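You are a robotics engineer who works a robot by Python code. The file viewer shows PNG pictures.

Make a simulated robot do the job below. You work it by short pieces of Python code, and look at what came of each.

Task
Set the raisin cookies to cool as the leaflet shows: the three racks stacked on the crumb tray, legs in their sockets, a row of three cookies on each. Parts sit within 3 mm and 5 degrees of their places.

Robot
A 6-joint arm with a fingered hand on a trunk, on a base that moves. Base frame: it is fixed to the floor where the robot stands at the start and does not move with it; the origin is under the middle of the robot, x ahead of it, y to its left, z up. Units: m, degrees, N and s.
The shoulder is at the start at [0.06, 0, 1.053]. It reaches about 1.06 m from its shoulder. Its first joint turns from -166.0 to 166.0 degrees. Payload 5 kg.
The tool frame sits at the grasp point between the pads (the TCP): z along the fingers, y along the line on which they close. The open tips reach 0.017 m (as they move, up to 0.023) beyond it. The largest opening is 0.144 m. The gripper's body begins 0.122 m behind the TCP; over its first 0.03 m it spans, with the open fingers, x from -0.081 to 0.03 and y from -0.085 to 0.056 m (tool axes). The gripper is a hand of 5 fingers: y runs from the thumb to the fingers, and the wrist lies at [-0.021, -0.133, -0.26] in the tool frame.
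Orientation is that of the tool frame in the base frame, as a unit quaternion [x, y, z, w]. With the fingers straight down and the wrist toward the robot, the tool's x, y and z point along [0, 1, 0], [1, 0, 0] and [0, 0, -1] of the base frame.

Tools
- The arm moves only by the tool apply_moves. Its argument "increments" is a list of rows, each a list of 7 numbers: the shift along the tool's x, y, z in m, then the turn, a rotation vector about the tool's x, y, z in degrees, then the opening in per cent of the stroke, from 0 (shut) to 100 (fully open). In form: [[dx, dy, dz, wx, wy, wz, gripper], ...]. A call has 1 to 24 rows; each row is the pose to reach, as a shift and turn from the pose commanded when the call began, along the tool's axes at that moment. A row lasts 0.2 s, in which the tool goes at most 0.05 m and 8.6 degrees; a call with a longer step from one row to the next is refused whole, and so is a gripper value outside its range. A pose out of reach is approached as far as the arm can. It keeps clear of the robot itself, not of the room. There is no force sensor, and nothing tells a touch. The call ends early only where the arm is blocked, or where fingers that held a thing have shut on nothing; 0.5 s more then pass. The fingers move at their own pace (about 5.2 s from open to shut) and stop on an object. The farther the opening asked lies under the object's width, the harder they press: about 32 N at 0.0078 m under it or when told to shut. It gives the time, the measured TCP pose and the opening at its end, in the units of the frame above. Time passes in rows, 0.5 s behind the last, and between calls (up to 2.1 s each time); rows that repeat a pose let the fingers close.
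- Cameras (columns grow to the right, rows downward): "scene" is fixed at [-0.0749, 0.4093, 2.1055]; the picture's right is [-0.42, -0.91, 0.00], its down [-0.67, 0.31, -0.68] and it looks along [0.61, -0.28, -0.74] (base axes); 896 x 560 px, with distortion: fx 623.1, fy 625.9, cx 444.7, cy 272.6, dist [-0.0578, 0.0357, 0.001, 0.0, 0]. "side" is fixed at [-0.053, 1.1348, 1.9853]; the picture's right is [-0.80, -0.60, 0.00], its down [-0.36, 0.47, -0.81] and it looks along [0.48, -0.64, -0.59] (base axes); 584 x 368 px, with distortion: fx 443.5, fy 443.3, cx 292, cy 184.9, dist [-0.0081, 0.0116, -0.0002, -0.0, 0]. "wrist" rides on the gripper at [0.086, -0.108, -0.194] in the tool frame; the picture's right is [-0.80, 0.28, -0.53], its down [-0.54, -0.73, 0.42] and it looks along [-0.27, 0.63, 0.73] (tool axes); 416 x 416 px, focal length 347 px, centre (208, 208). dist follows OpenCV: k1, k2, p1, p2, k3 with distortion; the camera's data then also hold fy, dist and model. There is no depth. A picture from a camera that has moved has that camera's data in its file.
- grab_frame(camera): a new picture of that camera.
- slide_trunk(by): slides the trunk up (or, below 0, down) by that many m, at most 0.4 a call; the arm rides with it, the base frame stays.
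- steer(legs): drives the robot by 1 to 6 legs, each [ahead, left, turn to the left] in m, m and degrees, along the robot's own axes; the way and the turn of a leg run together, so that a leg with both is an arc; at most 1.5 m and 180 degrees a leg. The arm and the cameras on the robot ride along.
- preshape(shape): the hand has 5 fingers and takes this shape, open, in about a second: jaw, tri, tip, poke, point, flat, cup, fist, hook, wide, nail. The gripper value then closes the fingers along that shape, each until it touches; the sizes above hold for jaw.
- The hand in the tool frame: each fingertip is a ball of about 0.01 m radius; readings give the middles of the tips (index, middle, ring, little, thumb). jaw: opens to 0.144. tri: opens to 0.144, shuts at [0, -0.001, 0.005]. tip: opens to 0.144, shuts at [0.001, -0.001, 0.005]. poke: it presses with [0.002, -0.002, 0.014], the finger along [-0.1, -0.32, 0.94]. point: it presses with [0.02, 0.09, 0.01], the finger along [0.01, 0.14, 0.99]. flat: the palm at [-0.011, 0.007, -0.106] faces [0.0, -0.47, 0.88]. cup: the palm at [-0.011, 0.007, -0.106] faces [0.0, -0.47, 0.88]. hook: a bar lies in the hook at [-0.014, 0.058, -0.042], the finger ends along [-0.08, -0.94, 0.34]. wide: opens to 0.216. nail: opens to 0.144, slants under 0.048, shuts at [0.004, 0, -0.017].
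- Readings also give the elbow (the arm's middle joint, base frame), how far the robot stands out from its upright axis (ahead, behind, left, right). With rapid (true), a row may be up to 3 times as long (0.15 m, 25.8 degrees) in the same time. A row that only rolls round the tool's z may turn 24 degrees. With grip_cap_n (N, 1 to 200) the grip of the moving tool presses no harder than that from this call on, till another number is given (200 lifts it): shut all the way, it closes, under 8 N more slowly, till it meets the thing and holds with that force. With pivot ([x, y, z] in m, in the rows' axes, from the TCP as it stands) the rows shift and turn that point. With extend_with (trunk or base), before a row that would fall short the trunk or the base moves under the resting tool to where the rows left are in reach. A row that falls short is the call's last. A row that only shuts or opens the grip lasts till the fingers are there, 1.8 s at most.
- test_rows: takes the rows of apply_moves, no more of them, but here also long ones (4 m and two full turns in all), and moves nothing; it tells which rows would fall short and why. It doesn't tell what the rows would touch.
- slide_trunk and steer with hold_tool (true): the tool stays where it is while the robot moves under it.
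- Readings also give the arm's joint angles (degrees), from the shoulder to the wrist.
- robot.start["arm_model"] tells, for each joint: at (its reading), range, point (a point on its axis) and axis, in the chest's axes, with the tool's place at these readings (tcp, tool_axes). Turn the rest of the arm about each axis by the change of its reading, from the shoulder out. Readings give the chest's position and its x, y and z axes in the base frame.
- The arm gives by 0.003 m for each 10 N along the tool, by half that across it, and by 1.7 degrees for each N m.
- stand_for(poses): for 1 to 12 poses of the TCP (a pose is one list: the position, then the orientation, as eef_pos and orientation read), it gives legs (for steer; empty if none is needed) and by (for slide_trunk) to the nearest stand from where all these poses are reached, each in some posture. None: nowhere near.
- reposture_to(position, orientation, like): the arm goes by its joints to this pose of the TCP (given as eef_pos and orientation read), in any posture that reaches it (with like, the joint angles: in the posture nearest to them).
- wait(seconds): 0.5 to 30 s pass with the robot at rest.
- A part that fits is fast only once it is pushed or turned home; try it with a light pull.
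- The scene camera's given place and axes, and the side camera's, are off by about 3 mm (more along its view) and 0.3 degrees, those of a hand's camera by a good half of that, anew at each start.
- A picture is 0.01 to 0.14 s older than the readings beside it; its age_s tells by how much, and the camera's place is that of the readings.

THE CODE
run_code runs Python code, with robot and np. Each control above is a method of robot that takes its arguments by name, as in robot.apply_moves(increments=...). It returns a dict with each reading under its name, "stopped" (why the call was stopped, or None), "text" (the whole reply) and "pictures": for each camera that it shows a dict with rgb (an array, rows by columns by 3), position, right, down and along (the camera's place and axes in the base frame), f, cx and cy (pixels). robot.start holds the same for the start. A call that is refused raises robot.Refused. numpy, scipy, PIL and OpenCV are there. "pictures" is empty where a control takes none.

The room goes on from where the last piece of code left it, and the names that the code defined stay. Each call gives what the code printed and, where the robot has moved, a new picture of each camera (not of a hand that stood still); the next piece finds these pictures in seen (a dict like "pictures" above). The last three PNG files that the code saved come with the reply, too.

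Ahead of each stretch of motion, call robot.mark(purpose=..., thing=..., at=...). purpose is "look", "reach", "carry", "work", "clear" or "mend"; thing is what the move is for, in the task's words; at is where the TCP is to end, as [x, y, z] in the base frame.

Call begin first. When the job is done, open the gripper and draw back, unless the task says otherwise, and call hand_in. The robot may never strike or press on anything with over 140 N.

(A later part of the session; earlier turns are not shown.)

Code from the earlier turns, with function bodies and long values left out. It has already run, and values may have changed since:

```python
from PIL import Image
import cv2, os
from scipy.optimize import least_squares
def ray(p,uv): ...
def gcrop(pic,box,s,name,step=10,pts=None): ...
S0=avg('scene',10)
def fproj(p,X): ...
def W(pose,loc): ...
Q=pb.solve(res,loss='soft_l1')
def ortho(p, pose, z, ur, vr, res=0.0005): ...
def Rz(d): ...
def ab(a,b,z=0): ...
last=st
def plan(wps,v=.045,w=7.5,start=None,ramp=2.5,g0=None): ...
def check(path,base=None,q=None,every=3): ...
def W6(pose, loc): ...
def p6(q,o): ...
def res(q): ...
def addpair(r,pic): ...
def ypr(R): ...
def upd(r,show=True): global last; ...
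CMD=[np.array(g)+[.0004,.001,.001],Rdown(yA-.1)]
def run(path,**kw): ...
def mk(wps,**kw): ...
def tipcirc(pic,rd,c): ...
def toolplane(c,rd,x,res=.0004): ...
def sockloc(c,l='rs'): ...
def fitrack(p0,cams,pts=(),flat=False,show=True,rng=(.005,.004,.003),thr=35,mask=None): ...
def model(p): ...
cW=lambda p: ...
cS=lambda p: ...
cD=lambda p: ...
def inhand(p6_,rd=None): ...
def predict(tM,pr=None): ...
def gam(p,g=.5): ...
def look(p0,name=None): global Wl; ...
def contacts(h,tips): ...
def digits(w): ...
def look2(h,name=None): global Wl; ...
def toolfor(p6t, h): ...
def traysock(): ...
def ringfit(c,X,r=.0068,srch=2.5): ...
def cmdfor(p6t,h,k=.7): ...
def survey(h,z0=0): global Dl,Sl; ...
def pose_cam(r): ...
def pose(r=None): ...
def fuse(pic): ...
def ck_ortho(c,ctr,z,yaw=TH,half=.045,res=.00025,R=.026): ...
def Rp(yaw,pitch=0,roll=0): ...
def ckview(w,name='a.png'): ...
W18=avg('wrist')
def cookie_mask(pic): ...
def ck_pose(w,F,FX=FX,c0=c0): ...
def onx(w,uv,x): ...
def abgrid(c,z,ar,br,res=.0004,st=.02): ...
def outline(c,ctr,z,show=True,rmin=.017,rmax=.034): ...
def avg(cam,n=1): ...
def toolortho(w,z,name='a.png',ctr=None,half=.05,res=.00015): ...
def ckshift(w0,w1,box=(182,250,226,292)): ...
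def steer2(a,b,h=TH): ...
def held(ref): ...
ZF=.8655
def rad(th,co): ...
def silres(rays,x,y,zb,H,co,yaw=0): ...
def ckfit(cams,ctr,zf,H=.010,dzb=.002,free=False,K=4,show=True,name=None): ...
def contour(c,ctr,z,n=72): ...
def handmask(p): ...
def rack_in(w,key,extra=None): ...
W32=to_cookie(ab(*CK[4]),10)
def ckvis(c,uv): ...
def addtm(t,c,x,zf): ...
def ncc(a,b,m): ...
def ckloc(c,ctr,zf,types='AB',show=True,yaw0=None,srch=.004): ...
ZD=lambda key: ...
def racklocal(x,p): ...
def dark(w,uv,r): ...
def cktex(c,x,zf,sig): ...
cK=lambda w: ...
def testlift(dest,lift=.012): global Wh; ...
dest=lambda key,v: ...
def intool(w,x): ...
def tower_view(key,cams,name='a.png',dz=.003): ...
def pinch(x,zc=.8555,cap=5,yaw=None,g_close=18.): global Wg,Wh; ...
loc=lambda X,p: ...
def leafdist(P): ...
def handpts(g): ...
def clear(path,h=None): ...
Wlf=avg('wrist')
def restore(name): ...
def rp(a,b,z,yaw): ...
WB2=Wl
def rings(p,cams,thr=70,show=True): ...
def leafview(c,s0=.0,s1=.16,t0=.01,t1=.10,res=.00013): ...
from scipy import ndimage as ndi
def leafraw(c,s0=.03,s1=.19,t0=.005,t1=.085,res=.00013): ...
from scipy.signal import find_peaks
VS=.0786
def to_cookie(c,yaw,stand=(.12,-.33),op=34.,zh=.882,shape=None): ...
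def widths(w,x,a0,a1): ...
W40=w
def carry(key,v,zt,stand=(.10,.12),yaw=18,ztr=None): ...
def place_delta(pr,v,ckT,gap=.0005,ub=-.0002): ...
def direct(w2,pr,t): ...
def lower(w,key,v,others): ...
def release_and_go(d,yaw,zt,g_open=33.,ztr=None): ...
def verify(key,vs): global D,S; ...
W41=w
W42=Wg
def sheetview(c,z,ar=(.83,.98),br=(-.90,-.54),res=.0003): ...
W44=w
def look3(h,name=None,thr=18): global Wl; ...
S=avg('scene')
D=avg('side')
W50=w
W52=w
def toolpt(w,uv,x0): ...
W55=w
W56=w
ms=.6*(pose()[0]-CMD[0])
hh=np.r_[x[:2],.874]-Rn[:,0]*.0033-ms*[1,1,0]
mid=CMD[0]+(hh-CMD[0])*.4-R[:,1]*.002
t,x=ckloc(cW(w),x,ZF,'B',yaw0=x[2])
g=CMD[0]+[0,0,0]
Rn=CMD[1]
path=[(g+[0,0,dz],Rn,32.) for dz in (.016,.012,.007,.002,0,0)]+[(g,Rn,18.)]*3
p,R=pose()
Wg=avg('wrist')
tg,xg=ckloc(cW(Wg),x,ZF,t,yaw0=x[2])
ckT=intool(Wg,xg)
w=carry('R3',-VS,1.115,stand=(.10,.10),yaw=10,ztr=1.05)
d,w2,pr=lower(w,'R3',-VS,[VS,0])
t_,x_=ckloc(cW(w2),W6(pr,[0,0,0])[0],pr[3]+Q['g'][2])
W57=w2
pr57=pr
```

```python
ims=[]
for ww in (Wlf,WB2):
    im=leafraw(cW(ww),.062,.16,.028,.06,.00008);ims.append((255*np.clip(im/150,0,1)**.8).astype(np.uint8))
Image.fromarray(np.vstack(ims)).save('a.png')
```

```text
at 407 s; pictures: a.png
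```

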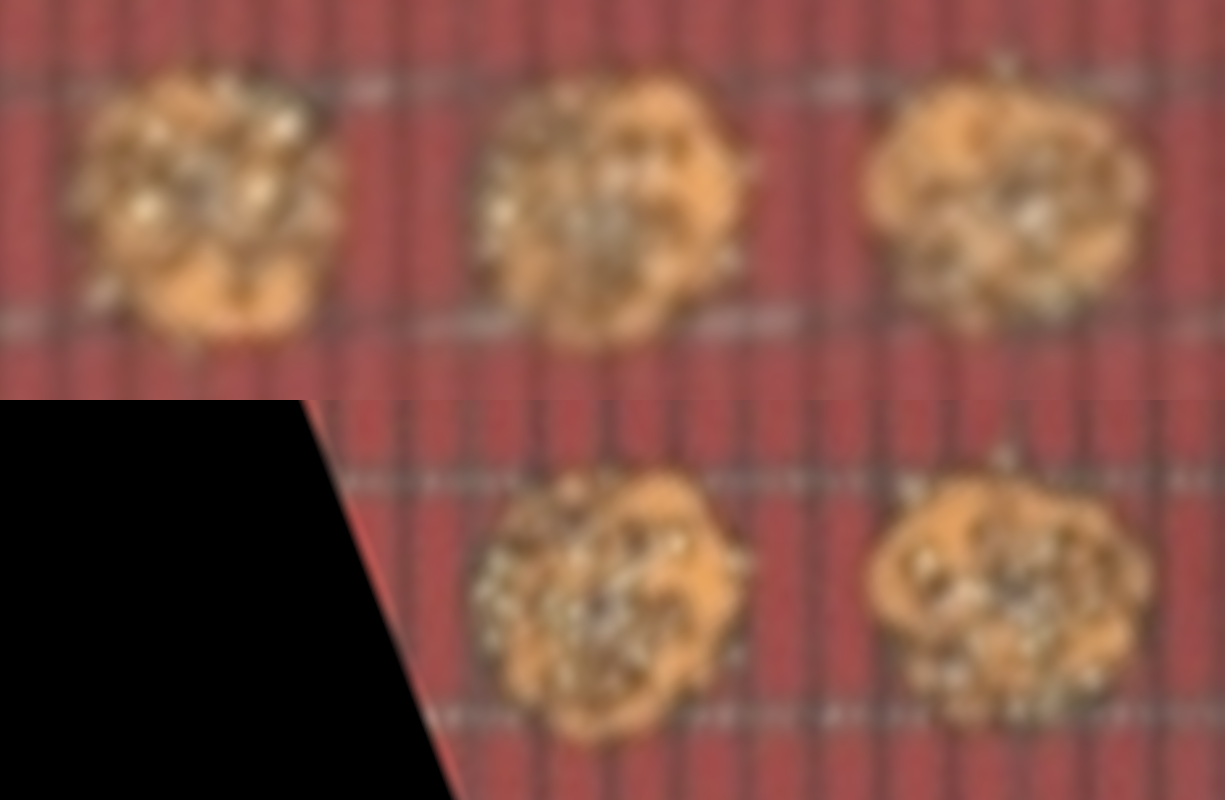

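```python
views=[(W40,(.8964,-.7103)),(W41,(.8964,-.7103)),(W42,(.8964,-.7103)),(W50,(.8964,-.7103)),(W40,(.7962,-.7166)),(W41,(.7962,-.7166)),(W41,(.888,-.8013)),(W42,(.888,-.8013)),(W52,(.888,-.8013)),(W40,(.8889,-.6398)),(W44,(.8889,-.6398)),(W18,(.709,-.615)),(W55,(.709,-.615)),(W56,(.7435,-.6394)),(W40,(.7961,-.8007)),(W18,(.804,-.63)),(W32,(.804,-.63))]
VD=[]
for ww,c_ in views:
    c=cW(ww);_,xa=ckloc(c,ab(*c_),ZF,'A',show=False);_,xb=ckloc(c,xa,ZF,'B',show=False,yaw0=xa[2]-np.radians(182))
    u=contour(c,xa[:2],ZF+.003);VD.append((c,xa,xb,ray(c,u)))
print('B-A in A frame',np.array([(Rz(np.degrees(v[1][2])).T@np.r_[v[2][:2]-v[1][:2],0])[:2]*1e3 for v in VD]).mean(0))
K=7
def fo(z):
    r=[]
    for c,xa,xb,rs in VD:
        o=xa[:2]+Rz(np.degrees(xa[2]))[:2,:2]@z[:2];r.append(silres(rs,o[0],o[1],ZF+z[2],z[3],z[4:],xa[2])/.0006)
    return np.concatenate(r+[z[5:]/.002])
so=least_squares(fo,np.r_[0,0,.002,.010,.026,np.zeros(2*K)],x_scale=1e-3,loss='soft_l1');so=least_squares(fo,so.x,x_scale=1e-3,loss='cauchy');ZO=so.x
print((ZO*1e3).round(2),np.median(abs(so.fun)))
th=np.linspace(0,2*np.pi,120,endpoint=False);OUT=np.c_[np.cos(th),np.sin(th)]*rad(th,ZO[4:])[:,None]+ZO[:2]
ims=[]
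for i in (1,3,4,8,11,13):
    c,xa,_,_=VD[i];im=ortho(dict(c,rgb=gam(c,.7)),xa,ZF+ZO[2],(-.04,.04),(-.04,.04),.0002)[0]
    cv2.polylines(im,[np.c_[200-OUT[:,1]/.0002,200-OUT[:,0]/.0002].astype(np.int32)],True,(0,255,0),1);cv2.drawMarker(im,(200,200),(0,255,0),0,12);ims.append(im)
Image.fromarray(np.vstack([np.hstack(ims[:3]),np.hstack(ims[3:])])).save('a.png')
```

```text
B-A in A frame [0.3237 0.443 ]
[ 0.14 -0.04  1.14 14.5  25.34  2.02  0.2  -1.26 -0.31 -0.12 -0.19  0.62 -0.39 -0.21  0.2  -0.16 -0.13  0.09  0.02] 0.7746633106694527
at 407 s; pictures: a.png
```

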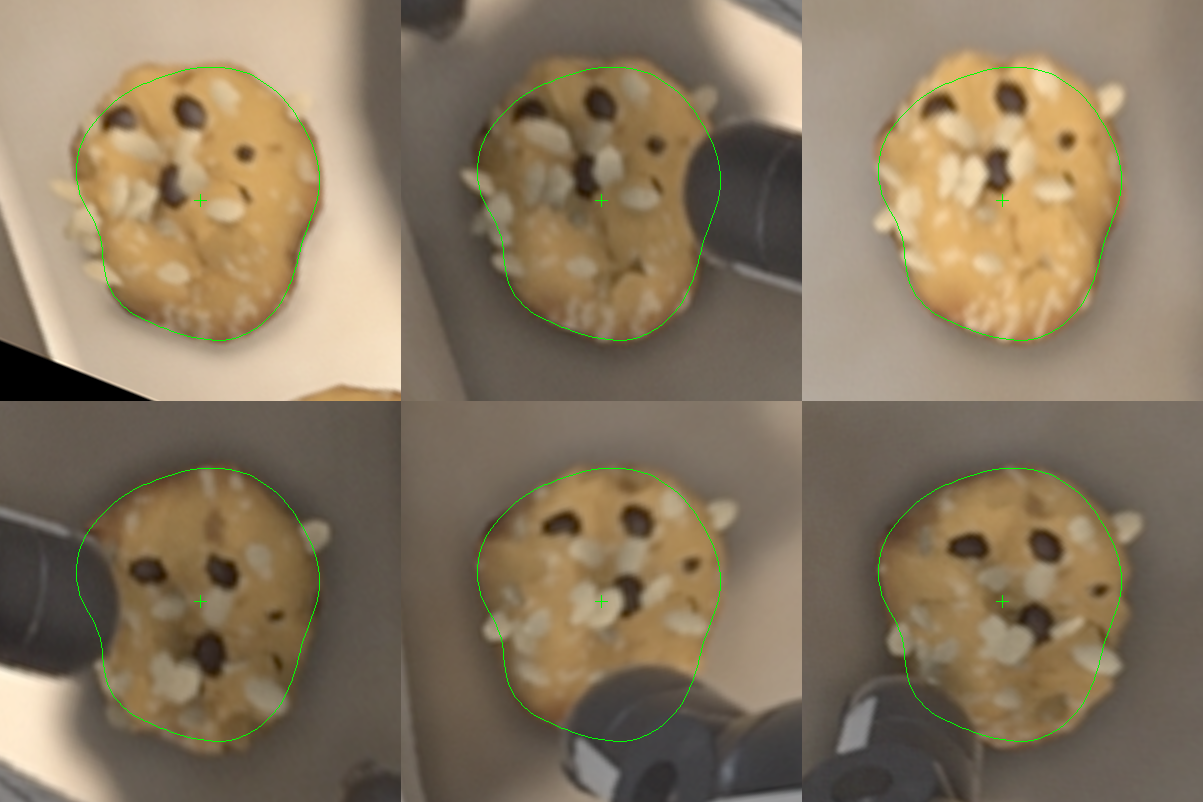

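```python
vs=[]
for ww,cx0,cy0 in ((Wlf,602.5,318),(WB2,None,None)):
    im=leafraw(cW(ww));vis=(255*np.clip(im/150,0,1)**.8).astype(np.uint8);f=im[...,1]-im[...,2]+.4*im[...,1]
    if cx0 is None:
        pr_=ndi.gaussian_filter(np.r_[im[130:220,:,0],im[425:510,:,0]].mean(0),3);pk=find_peaks(-pr_[585:960],distance=25)[0]+585;co=np.polyfit(np.arange(len(pk)),pk,1);cx0=co[1];sc_=co[0]/.0135
        pg=ndi.gaussian_filter(im[:,620:900,1].mean(1),2);cy0=(np.argmax(pg[85:115])+85+np.argmax(pg[515:545])+515)/2
    else: sc_=3114.
    print('centre',cx0,cy0,sc_)
    for x0 in (358,605,852):
        if ww is WB2 and x0<400: continue
        sub=f[208:428,x0-110:x0+110];best=[]
        for yw in range(0,360,6):
            P=OUT@Rz(yw)[:2,:2].T;m=np.zeros((200,200),np.float32);cv2.fillPoly(m,[np.round(np.c_[100-P[:,1]*sc_,100-P[:,0]*sc_]*16).astype(np.int32)],1,shift=4);m=cv2.GaussianBlur(m,(0,0),7)
            r=cv2.matchTemplate(sub.astype(np.float32),m,cv2.TM_CCOEFF_NORMED);j,i=np.unravel_index(r.argmax(),r.shape);best.append((r.max(),yw,x0-110+i+100,208+j+100))
        b=np.array(best);pk=[k for k in range(len(b)) if b[k,0]>=b[k-1,0] and b[k,0]>=b[(k+1)%len(b),0]];pk.sort(key=lambda k:-b[k,0])
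        print([(round(b[k,0],3),int(b[k,1]),round((cy0-b[k,3])/sc_*1e3,1),round((cx0-b[k,2])/sc_*1e3,1)) for k in pk[:2]].__repr__().replace('np.float64',''))
        k=pk[0];P=np.r_[OUT,OUT[:103],[[.029*np.cos(-.9),.029*np.sin(-.9)]]]@Rz(b[k,1])[:2,:2].T;cv2.polylines(vis,[np.c_[b[k,2]-P[:,1]*sc_,b[k,3]-P[:,0]*sc_].astype(np.int32)],False,(0,255,0),1)
    vs.append(cv2.resize(vis[200:440,240:970],None,fx=1.7,fy=1.7))
Image.fromarray(np.vstack(vs)).save('a.png')
ims=[]
for c,pp_,v in ((cW(W57),pr57,0),(cS(S),p6(Q,'R3'),0),(cD(D),p6(Q,'R3'),0)):
    zf=pp_[3]+Q['g'][2];_,xa=ckloc(c,W6(pp_,[0,v,0])[0],zf,'A',show=False,yaw0=np.radians(129));print('A',racklocal(xa,pp_))
    im=ortho(c,[*W6(pp_,[0,v,0])[0][:2],pp_[2]],zf+ZO[2],(-.04,.04),(-.04,.04),.0002)[0];P=OUT@Rz(np.degrees(xa[2]-pp_[2]))[:2,:2].T+np.array(racklocal(xa,pp_))*1e-3
    cv2.polylines(im,[np.c_[200-P[:,1]/.0002,200-P[:,0]/.0002].astype(np.int32)],True,(0,255,0),1);cv2.drawMarker(im,(200,200),(0,255,0),0,12);ims.append(im)
Image.fromarray(np.hstack(ims)).save('b.png')
```

```text
centre 602.5 318 3114.0
[((0.907), 12, (-0.6), (77.9)), ((0.903), 198, (-1.0), (77.9))]
[((0.904), 132, (-1.3), (-2.1)), ((0.904), 312, (-1.0), (-2.1))]
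[((0.936), 246, (1.9), (-79.5)), ((0.931), 84, (1.6), (-79.2))]
centre 605.2222222222221 312.0 3111.1111111111104
[((0.896), 132, (-1.6), (-1.2)), ((0.888), 330, (-1.3), (-1.2))]
[((0.922), 240, (0.6), (-79.0)), ((0.918), 84, (0.6), (-78.7))]
A [ 2.3 -1.5]
A [ 1.9 -1.3]
A [ 2.1 -3.2]
at 407 s; pictures: a.png, b.png
```

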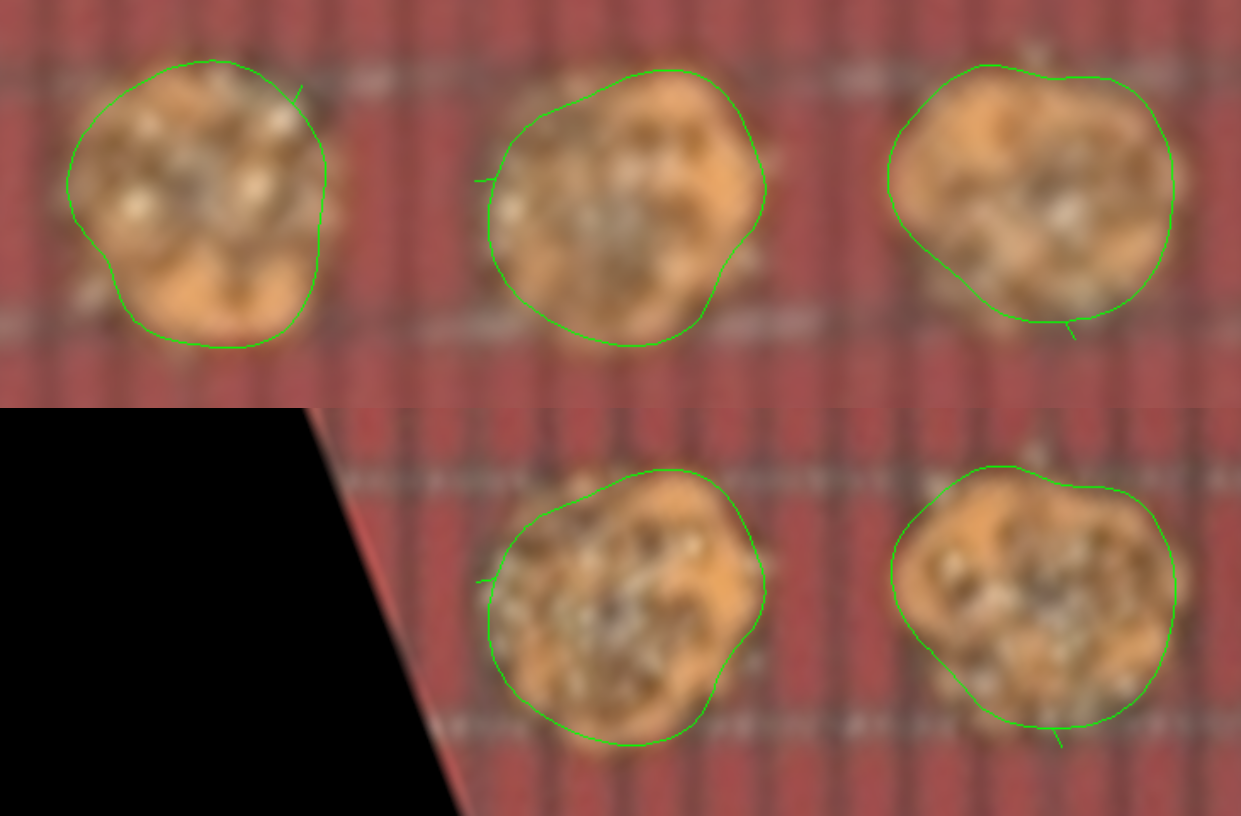

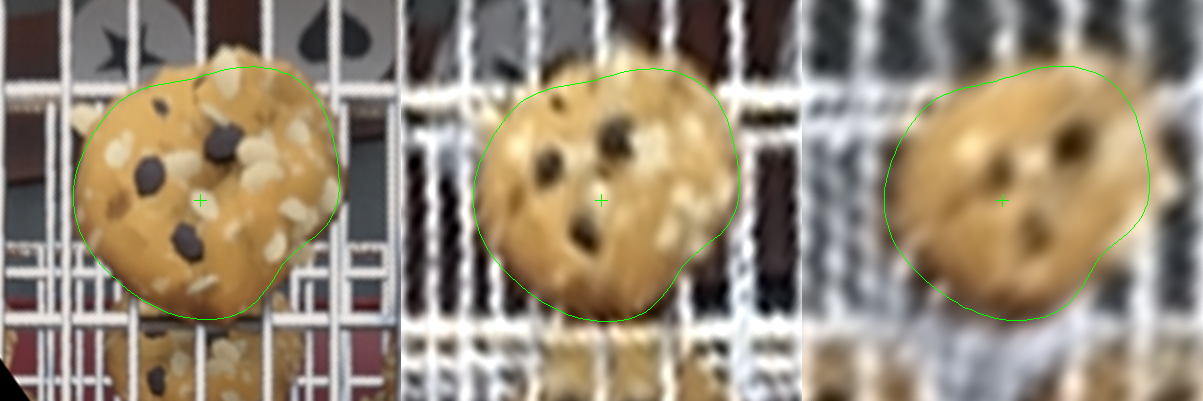

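```python
def darkspot(c,X,r):
    u=fproj(c,X)[0];g_=ndi.gaussian_filter(c['flt'][...,0],1.5);yy,xx=np.mgrid[:416,:416]
    for it in range(4):
        m=np.hypot(xx-u[0],yy-u[1])<r;wv=np.clip(np.percentile(g_[m],60)-g_[m],0,None)**2;u=np.array([(xx[m]*wv).sum(),(yy[m]*wv).sum()])/wv.sum()
    return u
RS=np.array([[-.0005,0,.011],[.0125,-.002,.0105],[.0115,.0125,.008]])
for it in range(2):
  for k in range(3):
    obs=[(c,xa,darkspot(c,W(xa,RS[k]+[0,0,ZF]),7)) for c,xa,_,_ in VD]
    s_=least_squares(lambda z:np.concatenate([fproj(c,W(xa,z+[0,0,ZF]))[0]-u for c,xa,u in obs]),RS[k],x_scale=1e-3,loss='soft_l1');RS[k]=s_.x
    if it: print((RS[k]*1e3).round(1),np.median(abs(s_.fun)).round(2))
vs=[]
for ww,cx0,cy0 in ((Wlf,603.,318),(WB2,605.2,312)):
    im=leafraw(cW(ww));vis=cv2.resize((255*np.clip(im/150,0,1)**.8).astype(np.uint8),None,fx=2,fy=2,interpolation=cv2.INTER_CUBIC);sc_=3113.
    f=(im[...,1]-im[...,2])/(im[...,0]+10)+(im[...,1]/(im[...,0]+10));f=np.minimum(f,np.percentile(f[280:360,565:645],15))
    for x0,v0,yw0 in ((358,78.6,220),(605,0,338),(852,-78.6,86)):
        if ww is WB2 and x0<400: continue
        sub=f[208:428,x0-110:x0+110];m=np.zeros((200,200),np.float32)
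        P=OUT@Rz(yw0)[:2,:2].T*1.05;cv2.fillPoly(m,[np.round(np.c_[100-P[:,1]*sc_,100-P[:,0]*sc_]*16).astype(np.int32)],1,shift=4);m=cv2.GaussianBlur(m,(0,0),7)
        r=cv2.matchTemplate(sub.astype(np.float32),m,cv2.TM_CCOEFF_NORMED);j,i=np.unravel_index(r.argmax(),r.shape);X,Y=x0-10+i,308+j
        uv=np.array([(cy0-Y)/sc_,(cx0-X)/sc_])*1e3;print(round(float(r.max()),3),uv.round(1),'in cookie frame',(Rz(-yw0)[:2,:2]@(uv-[0,v0])).round(1))
        px=lambda P:(2*np.c_[cx0-(P[:,1]+v0*1e-3)*sc_,cy0-P[:,0]*sc_]).astype(np.int32)
        cv2.polylines(vis,[px(OUT@Rz(yw0)[:2,:2].T)],True,(0,255,0),1)
        for q in px(np.r_[RS[:,:2],[[.027*np.cos(-.91),.027*np.sin(-.91)]]]@Rz(yw0)[:2,:2].T): cv2.circle(vis,tuple(int(v) for v in q),17,(0,255,255),1)
    vs.append(vis[420:860,510:1910])
Image.fromarray(np.vstack(vs)).save('a.png')
```

```text
[-2.6  1.  12.2] 0.33
[11.9 -1.9 11.3] 0.14
[11.6 12.1 10.8] 0.32
0.914 [ 0.3 79. ] in cookie frame [-0.5 -0.1]
0.908 [-1.  0.] in cookie frame [-0.9 -0.4]
0.936 [  1.  -79.3] in cookie frame [-0.7 -1. ]
0.891 [-1.3  0.4] in cookie frame [-1.3 -0.1]
0.912 [ -0.3 -79.3] in cookie frame [-0.7  0.3]
at 407 s; pictures: a.png
```

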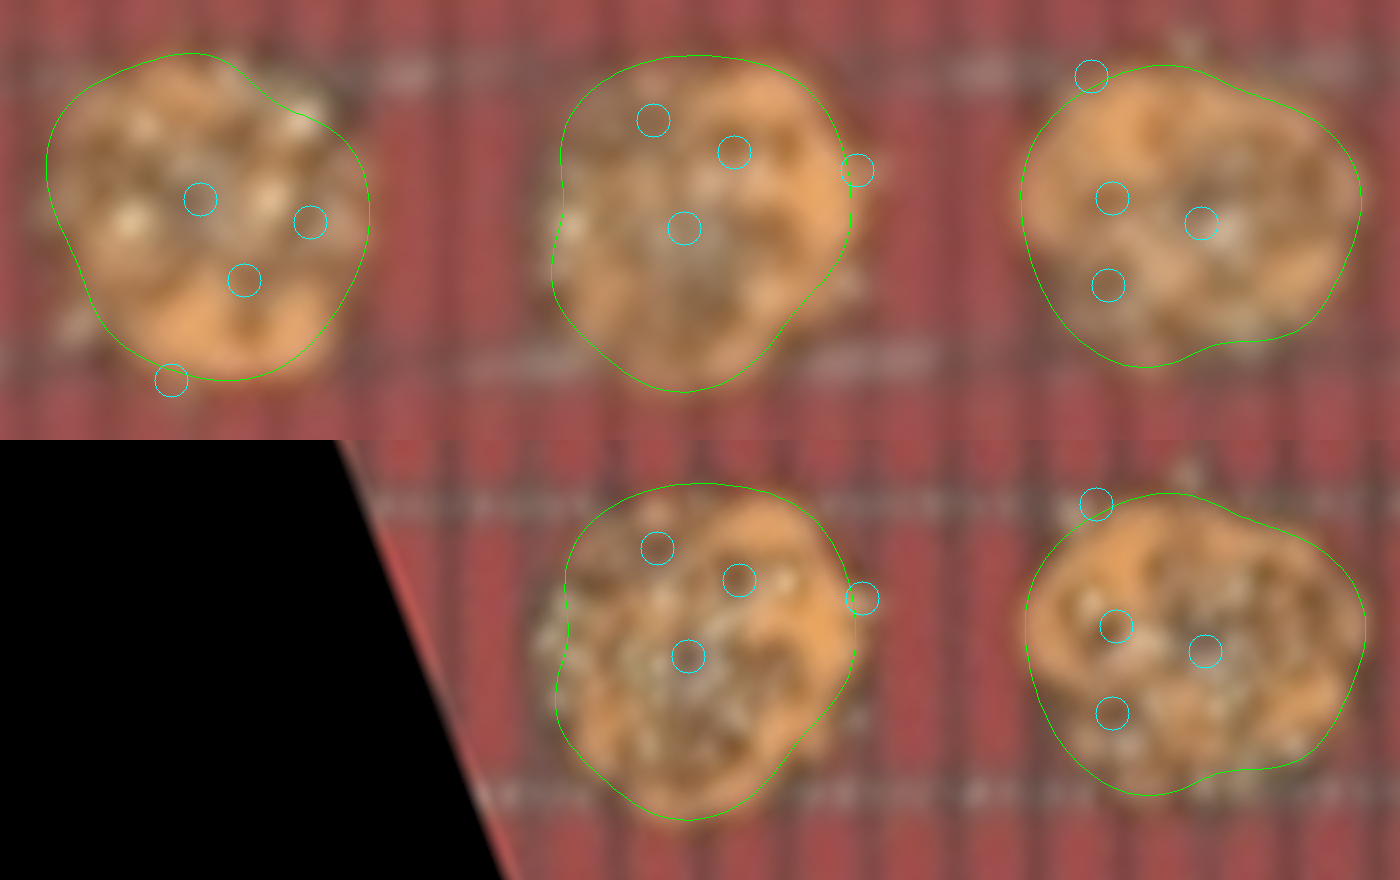

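```python
g=CMD[0]+[.0008,-.0002,-.0009];Rg=CMD[1];ms=pose()[0]-CMD[0]
tgt=W6(pr57,[.0355,-.024,Q['g'][2]+.0128])[0]-Rg@[0,.0409,-.0035]-ms
robot.mark(purpose='clear',thing='raisin cookie',at=(g+[0,0,.018]).tolist())
run([(g,Rg,18.),(g,Rg,34.),(g,Rg,34.),(g+[0,0,.007],Rg,34.),(g+[0,0,.018],Rg,34.)])
w=avg('wrist');pr=rack_in(w,'R3',[VS,0,-VS])
def where(w,pr,v,yawA):
    c=cW(w);zf=pr[3]+Q['g'][2];o=[]
    for t_,y_ in (('A',yawA),('B',yawA-182)):
        _,xa=ckloc(c,W6(pr,[0,v,0])[0],zf,t_,show=False,yaw0=np.radians(y_));o.append(racklocal(xa,pr))
    print('place',v,o,round(np.degrees(xa[2])+182));return np.array(o[0])
where(w,pr,-VS,92);where(w,pr,0,129);
```

```text
t 409.2 stop None pos [0.7417 0.528  1.0876] read-pos [-0.7  0.3 -0.2] ypr [ 9.98 -1.08  0.12] w 0.0499 q [-28.  23.   0.  74. -37.  58.  21.] base [0.0788, 0.1139, 9.1]
miss mm [-1.6  1.5 -0.1] deg [ 0.09  0.14 -0.02]
pose [0.7294 0.6097 1.0109] deg [ 9.22 -0.    0.  ] n [61] med 0.09 pts [] sd [0.0002 0.0001 0.0007 0.0002 0.001  0.001 ]
place -0.0786 [array([ -0.8, -78.7]), array([ -0.7, -78.2])] 92
place 0 [array([ 2. , -1.5]), array([ 1.4, -1.4])] 128
at 409 s; pictures: scene, wrist, side
```

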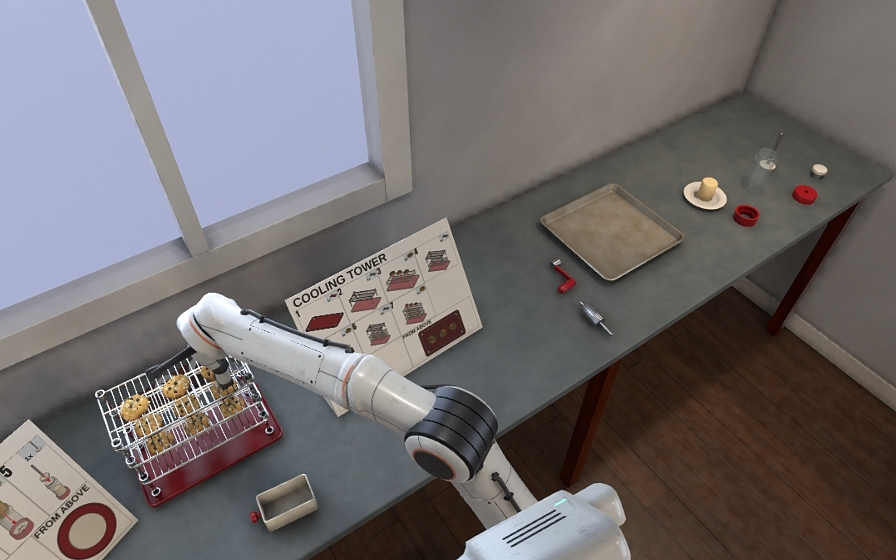

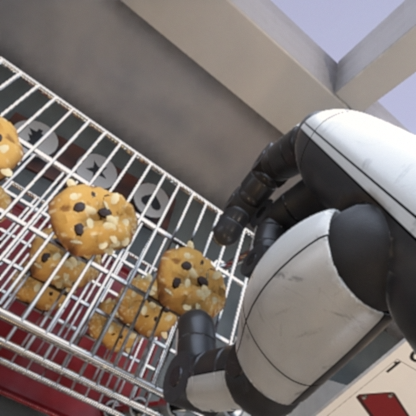

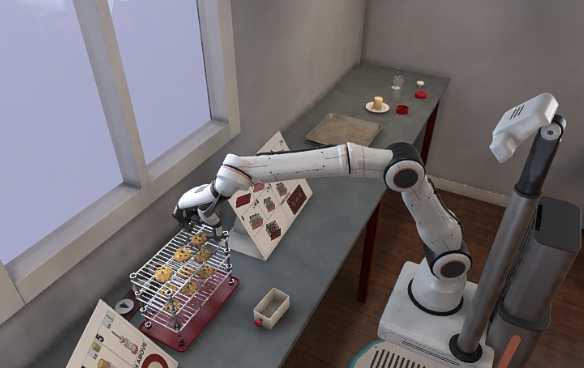

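```python
ms=pose()[0]-CMD[0];ms[2]=.0007
tgt=W6(pr,[.0335,-.0235,Q['g'][2]+.013])[0]-Rg@[0,.0409,-.0035]-ms
robot.mark(purpose='mend',thing='raisin cookie',at=tgt.tolist())
s0=CMD[0].copy();vv=Rz(np.degrees(pr[2]))[:,1];dv=(tgt-s0)@vv
path=[(s0+vv*dv*.2+[0,0,.002],Rg,43.),(s0+vv*dv*.55+[0,0,.002],Rg,43.),(s0+(tgt-s0)*.6+vv*dv*.27+[0,0,.001],Rg,43.),(tgt,Rg,43.)]
run(path)
def state():
    global w,pr,xm,tipl
    w=avg('wrist');pr=rack_in(w,'R3',[VS,0,-VS]);xm=where(w,pr,0,129);p,R=pose();tips=p+np.array(last['fingertips'])@R.T
    tipl=(loc(tips[0],pr)-[0,0,Q['g'][2]])*1e3;print('index',tipl.round(1),'dist',np.linalg.norm(tipl[:2]-xm).round(1),'thumb',((loc(tips[4],pr)-[0,0,Q['g'][2]])*1e3).round(1))
    gcrop(w,(110,170,290,340),6,'a.png')
state()
```

```text
t 410.4 stop None pos [0.7272 0.5846 1.0874] read-pos [ 0.1 -0.1 -0.1] ypr [10.01 -1.17  0.02] w 0.0617 q [-33.  28.   0.  67. -41.  63.  25.] base [0.0788, 0.1139, 9.0]
miss mm [-0.4  1.4  1.9] deg [0.01 0.03 0.01]
ring fl 140 [-1.2  1.2]
pose [0.7296 0.6103 1.011 ] deg [ 9.23 -0.    0.  ] n [48] med 0.11 pts [-8.  -4.7] sd [0.0002 0.0001 0.0008 0.0002 0.001  0.001 ]
place 0 [array([ 2.1, -1.7]), array([ 1.7, -1.5])] 129
index [ 35.1 -24.4  12.6] dist 40.1 thumb [-47.9 -26.6  14.2]
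at 410 s; pictures: scene, wrist, side, a.png
```

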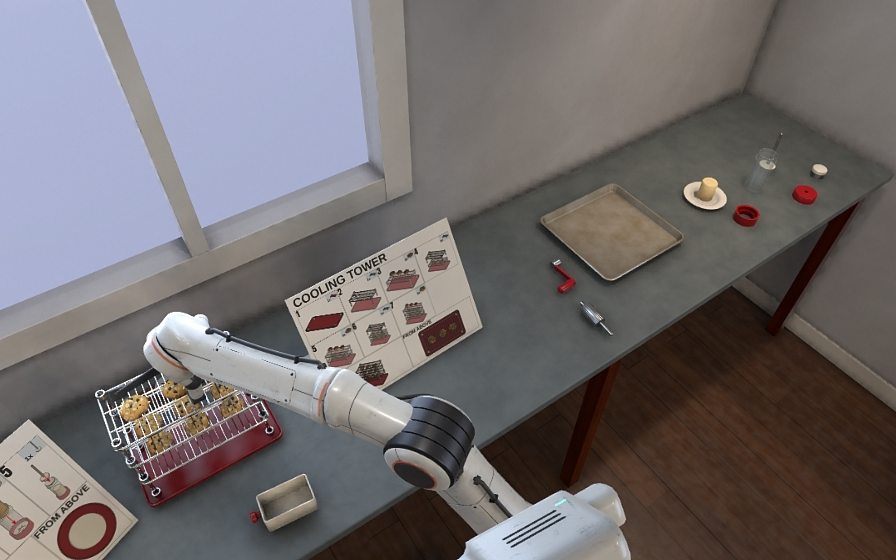

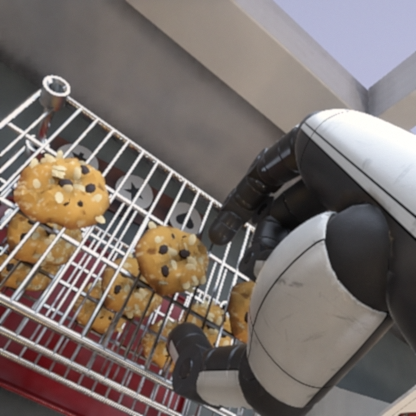

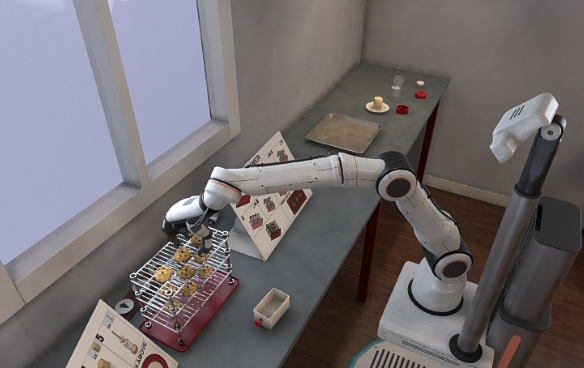

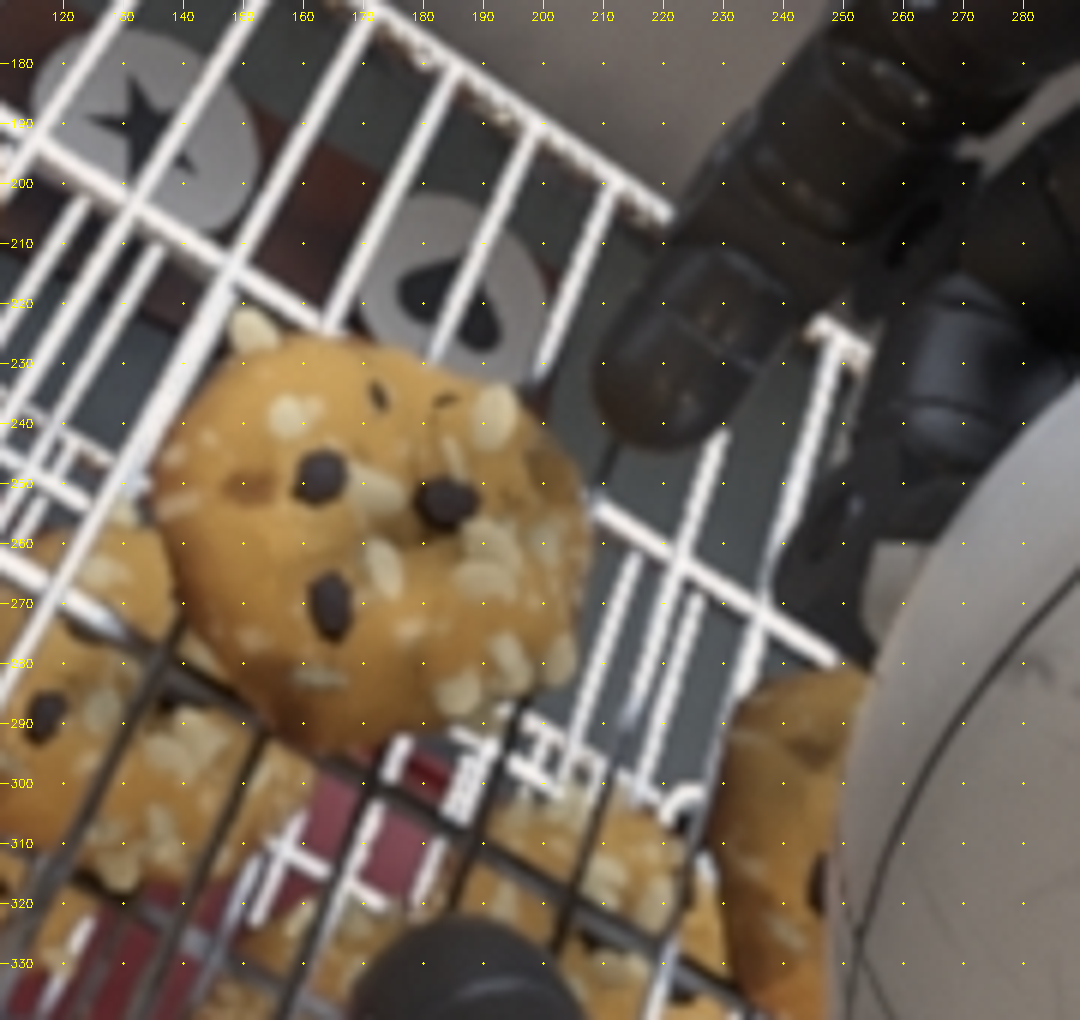

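```python
dl=-tipl[:2]/np.linalg.norm(tipl[:2]);dw=Rz(np.degrees(pr[2]))@np.r_[dl,0];s0=CMD[0]-[0,0,.0008]
robot.mark(purpose='mend',thing='raisin cookie',at=(s0+dw*.0083).tolist())
run([(s0+dw*s,Rg,43.) for s in (.004,.0068,.0083)])
state()
```

```text
t 411.4 stop None pos [0.7192 0.5881 1.0869] read-pos [-0.4 -0.2  0.5] ypr [10.   -1.09  0.12] w 0.0616 q [-34.  28.   0.  68. -42.  63.  26.] base [0.0788, 0.1139, 9.0]
miss mm [-0.9  1.3  2.2] deg [0.1  0.13 0.  ]
ring fl 152 [-2.2  1.1]
pose [0.729  0.6107 1.0109] deg [ 9.16 -0.    0.  ] n [51] med 0.12 pts [-6.5 -4.4] sd [0.0002 0.0001 0.0008 0.0002 0.001  0.001 ]
place 0 [array([ 1.7, -1.6]), array([ 1.2, -1.4])] 128
index [ 28.4 -20.2  12.2] dist 32.5 thumb [-54.5 -21.1  13.8]
at 411 s; pictures: scene, wrist, side, a.png
```

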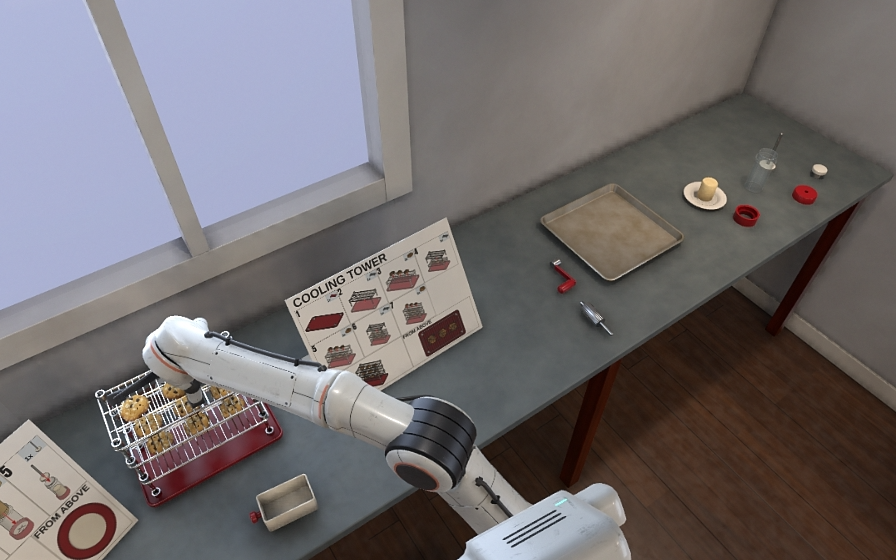

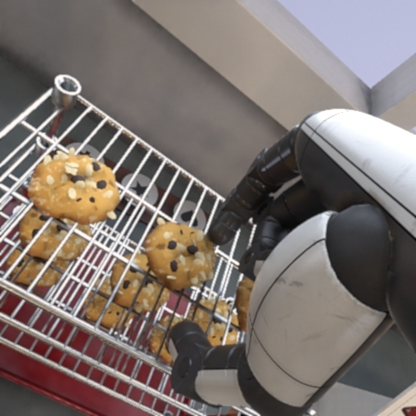

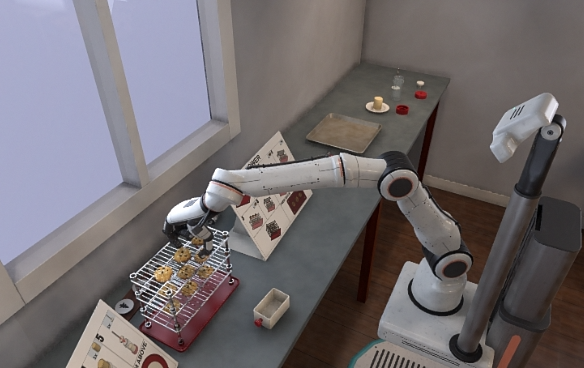

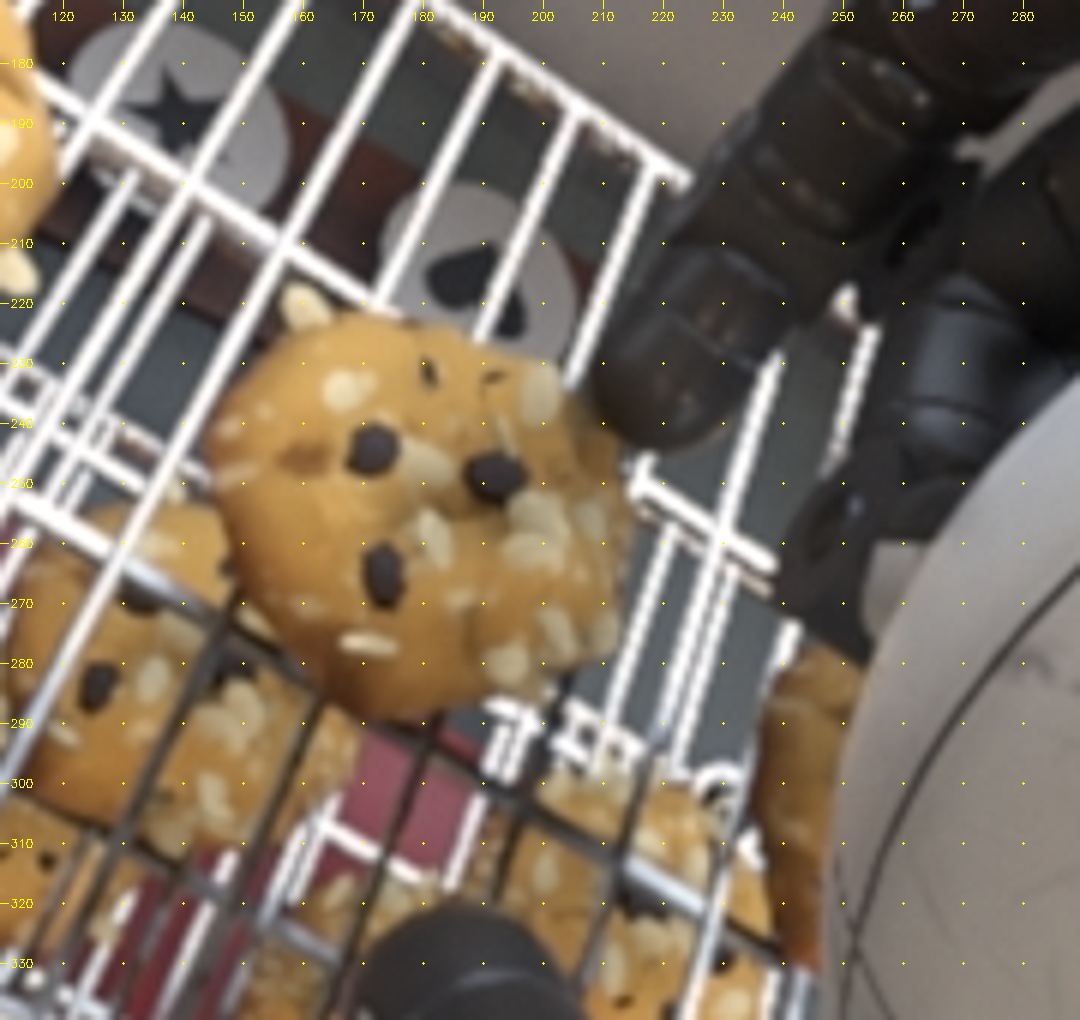

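```python
dw=Rz(np.degrees(pr[2]))@np.array([-.70,.71,0]);s0=CMD[0].copy()
robot.mark(purpose='mend',thing='raisin cookie',at=(s0+dw*.0022).tolist())
run([(s0+dw*s,Rg,43.) for s in (.0012,.0022)])
state();where(w,pr,VS,-42);
```

```text
t 412.2 stop None pos [0.7177 0.5895 1.0873] read-pos [ 0.5  0.1 -0.1] ypr [10.03 -0.96  0.15] w 0.062 q [-34.  28.   0.  68. -42.  63.  26.] base [0.0788, 0.1139, 9.1]
miss mm [-0.7  1.4  2.7] deg [0.11 0.26 0.04]
ring fl 142 [-2.   1.8]
pose [0.7287 0.6103 1.0109] deg [ 9.21 -0.    0.01] n [51] med 0.07 pts [-8.2 -5. ] sd [0.0002 0.0001 0.0008 0.0002 0.001  0.001 ]
place 0 [array([ 0.8, -0.7]), array([ 0.2, -0.5])] 128
index [ 27.5 -18.3  12.6] dist 32.0 thumb [-56.6 -19.4  13.5]
place 0.0786 [array([ 1.6, 79.4]), array([ 2.1, 79.6])] -42
at 412 s; pictures: scene, wrist, side, a.png
```

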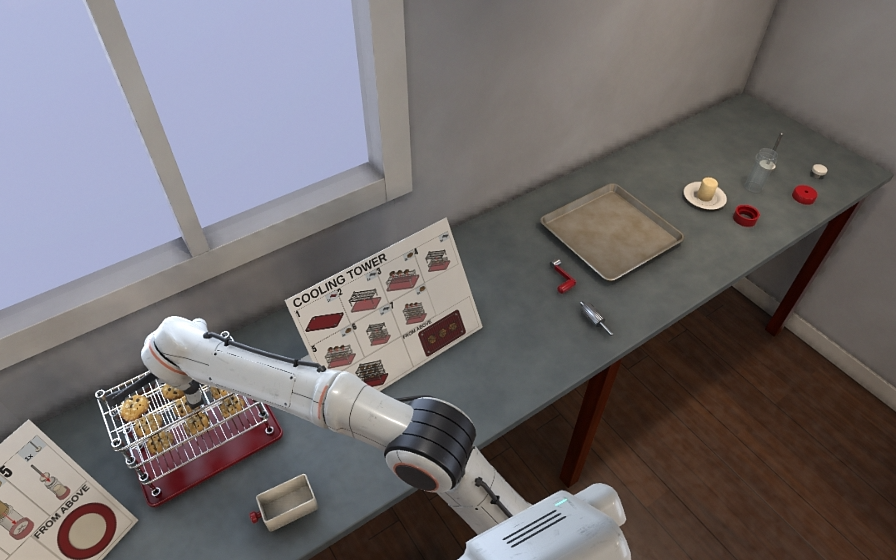

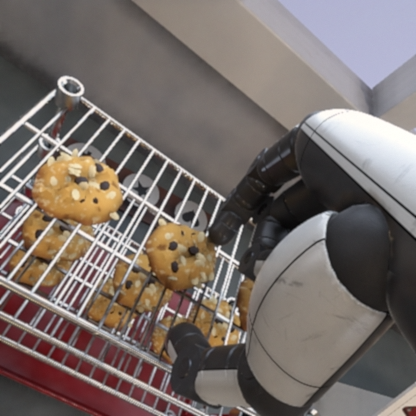

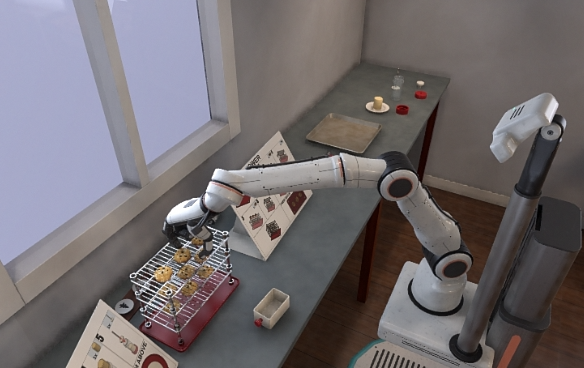

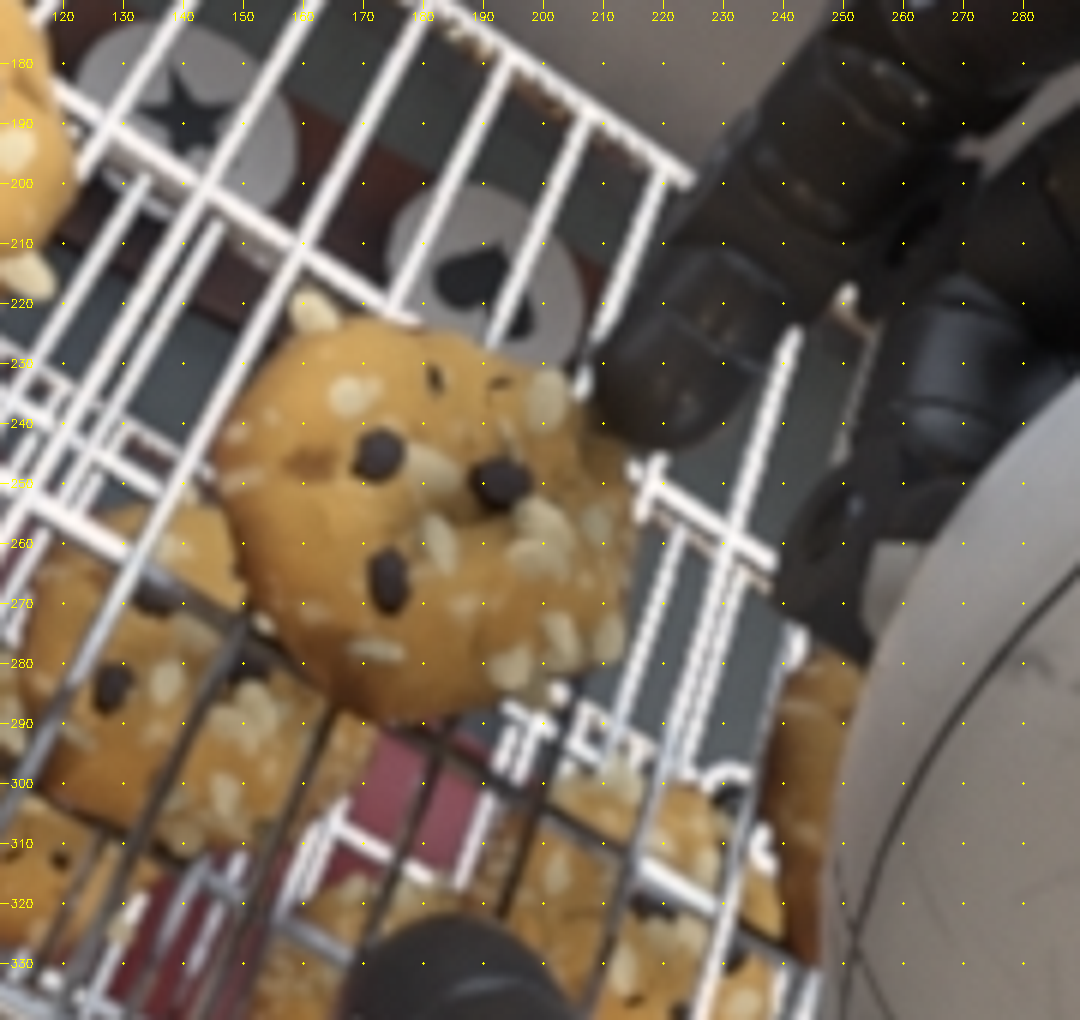

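```python
tr=ab(.62,.22,1.12);s0=CMD[0].copy()
robot.mark(purpose='clear',thing='raisin cookie',at=tr.tolist())
s1=s0-dw*.003+[0,0,.005]
p2=plan([(s1+[0,0,.035],None,43),(ab(.69,.40,1.135),None,100),(tr,Rp(20,-1.2),100)],start=(s1,Rg),g0=43.,ramp=3);check(p2,every=30);clear(p2)
run([(s1,Rg,43.)]+p2)
S=avg('scene');D=avg('side');w=avg('wrist');cams=[('S',cS(S)),('D',cD(D))]
for key in ('R3','R2','R1'):
    pts=rings(p6(Q,key),cams,thr=85);fitrack(p6(Q,key),[],pts,rng=(.003,),flat=key!='R3')
for v,y_ in ((VS,-42),(0,129),(-VS,92)):
    _,xa=ckloc(cS(S),dest('R3',v),ZD('R3'),'A',show=False,yaw0=np.radians(y_));print(v,racklocal(xa,Q['R3']))
gcrop(S,(80,315,300,520),5,'a.png');gcrop(D,(118,205,250,355),7,'b.png')
Image.fromarray(np.vstack([S0['rgb'],(S0['rgb']*.5+S['rgb']*.5).astype(np.uint8)])).save('c.png')
```

```text
0 [0.808 0.459 1.104] [-34.  28.   0.  66. -42.  65.  24.] dq 2 e 0.0
10 [0.62 0.22 1.12] [-13. -19.   0. 117. -15.  50. -10.] dq 4 e 0.0
[164, 160, 144, 131, 118, 102, 95, 97, 102, 104, 105]
t 415.6 stop None pos [0.5744 0.3209 1.1201] read-pos [ 0.2  0.3 -0.9] ypr [19.82 -1.43 -0.04] w 0.144 q [-13. -19.   0. 117. -16.  50.  -9.] base [0.0788, 0.1139, 9.0]
miss mm [-0.8  1.6  0.1] deg [ 0.04 -0.23 -0.18]
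S fl 160 [0.11 0.  ] * | S fr 151 [-0.01  0.15] * | S nl 159 [0.19 0.15] * | S nr 137 [-0.27  0.17] * | 
D fl 131 [0.   0.16] * | D fr 104 [-0.08 -0.12] * | D nl 119 [0.12 0.15] * | D nr 119 [-0.1  -0.06] * | 
pose [0.7314 0.61   1.0107] deg [ 9.12 -0.15 -0.07] n [] med 0.24 pts [-0.2  0.8 -0.1 -1.1 -0.8  0.1  1.5 -0.8 -0.  -0.2  0.5  0.7 -0.9  0.3  0.6  0.6] sd [0.0004 0.0002 0.0014 0.0003 0.002  0.0029]
S fl 91 [-0.13 -0.05] * | S fr 86 [ 0.24 -0.08] * | S nl 102 [ 0.13 -0.08] * | S nr 75 [-0.3  -0.02]  | 
D fl 84 [-0.03 -0.02]  | D fr 55 [0.88 1.03]  | D nl 55 [0.26 0.19]  | D nr 81 [ 0.17 -0.05]  | 
pose [0.7312 0.6104 0.9414] deg [ 9.22  0.01 -0.  ] n [] med 0.16 pts [ 1.3 -0.1 -1.   0.2 -0.4  0.1] sd [0.0004 0.0002 0.0017 0.0005 0.001  0.001 ]
S fl 121 [ 0.45 -0.2 ] * | S fr 97 [-0.42  0.32] * | S nl 120 [0.1  0.11] * | S nr 75 [ 0.65 -0.32]  | 
D fl 90 [ 0.3 -0.2] * | D fr 52 [ 0.14 -0.9 ]  | D nl 46 [1.92 3.22]  | D nr 84 [ 0.18 -0.21]  | 
pose [0.7304 0.6107 0.871 ] deg [ 9.15  0.   -0.  ] n [] med 0.24 pts [-2.2  1.6  3.7 -1.8  0.  -0.4 -1.3  1.2] sd [0.0004 0.0002 0.0017 0.0004 0.001  0.001 ]
0.0786 [ 1.1 80. ]
0 [ 0.4 -0.2]
-0.0786 [ -0.7 -78.1]
at 416 s; pictures: scene, wrist, side, a.png, b.png, c.png
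```

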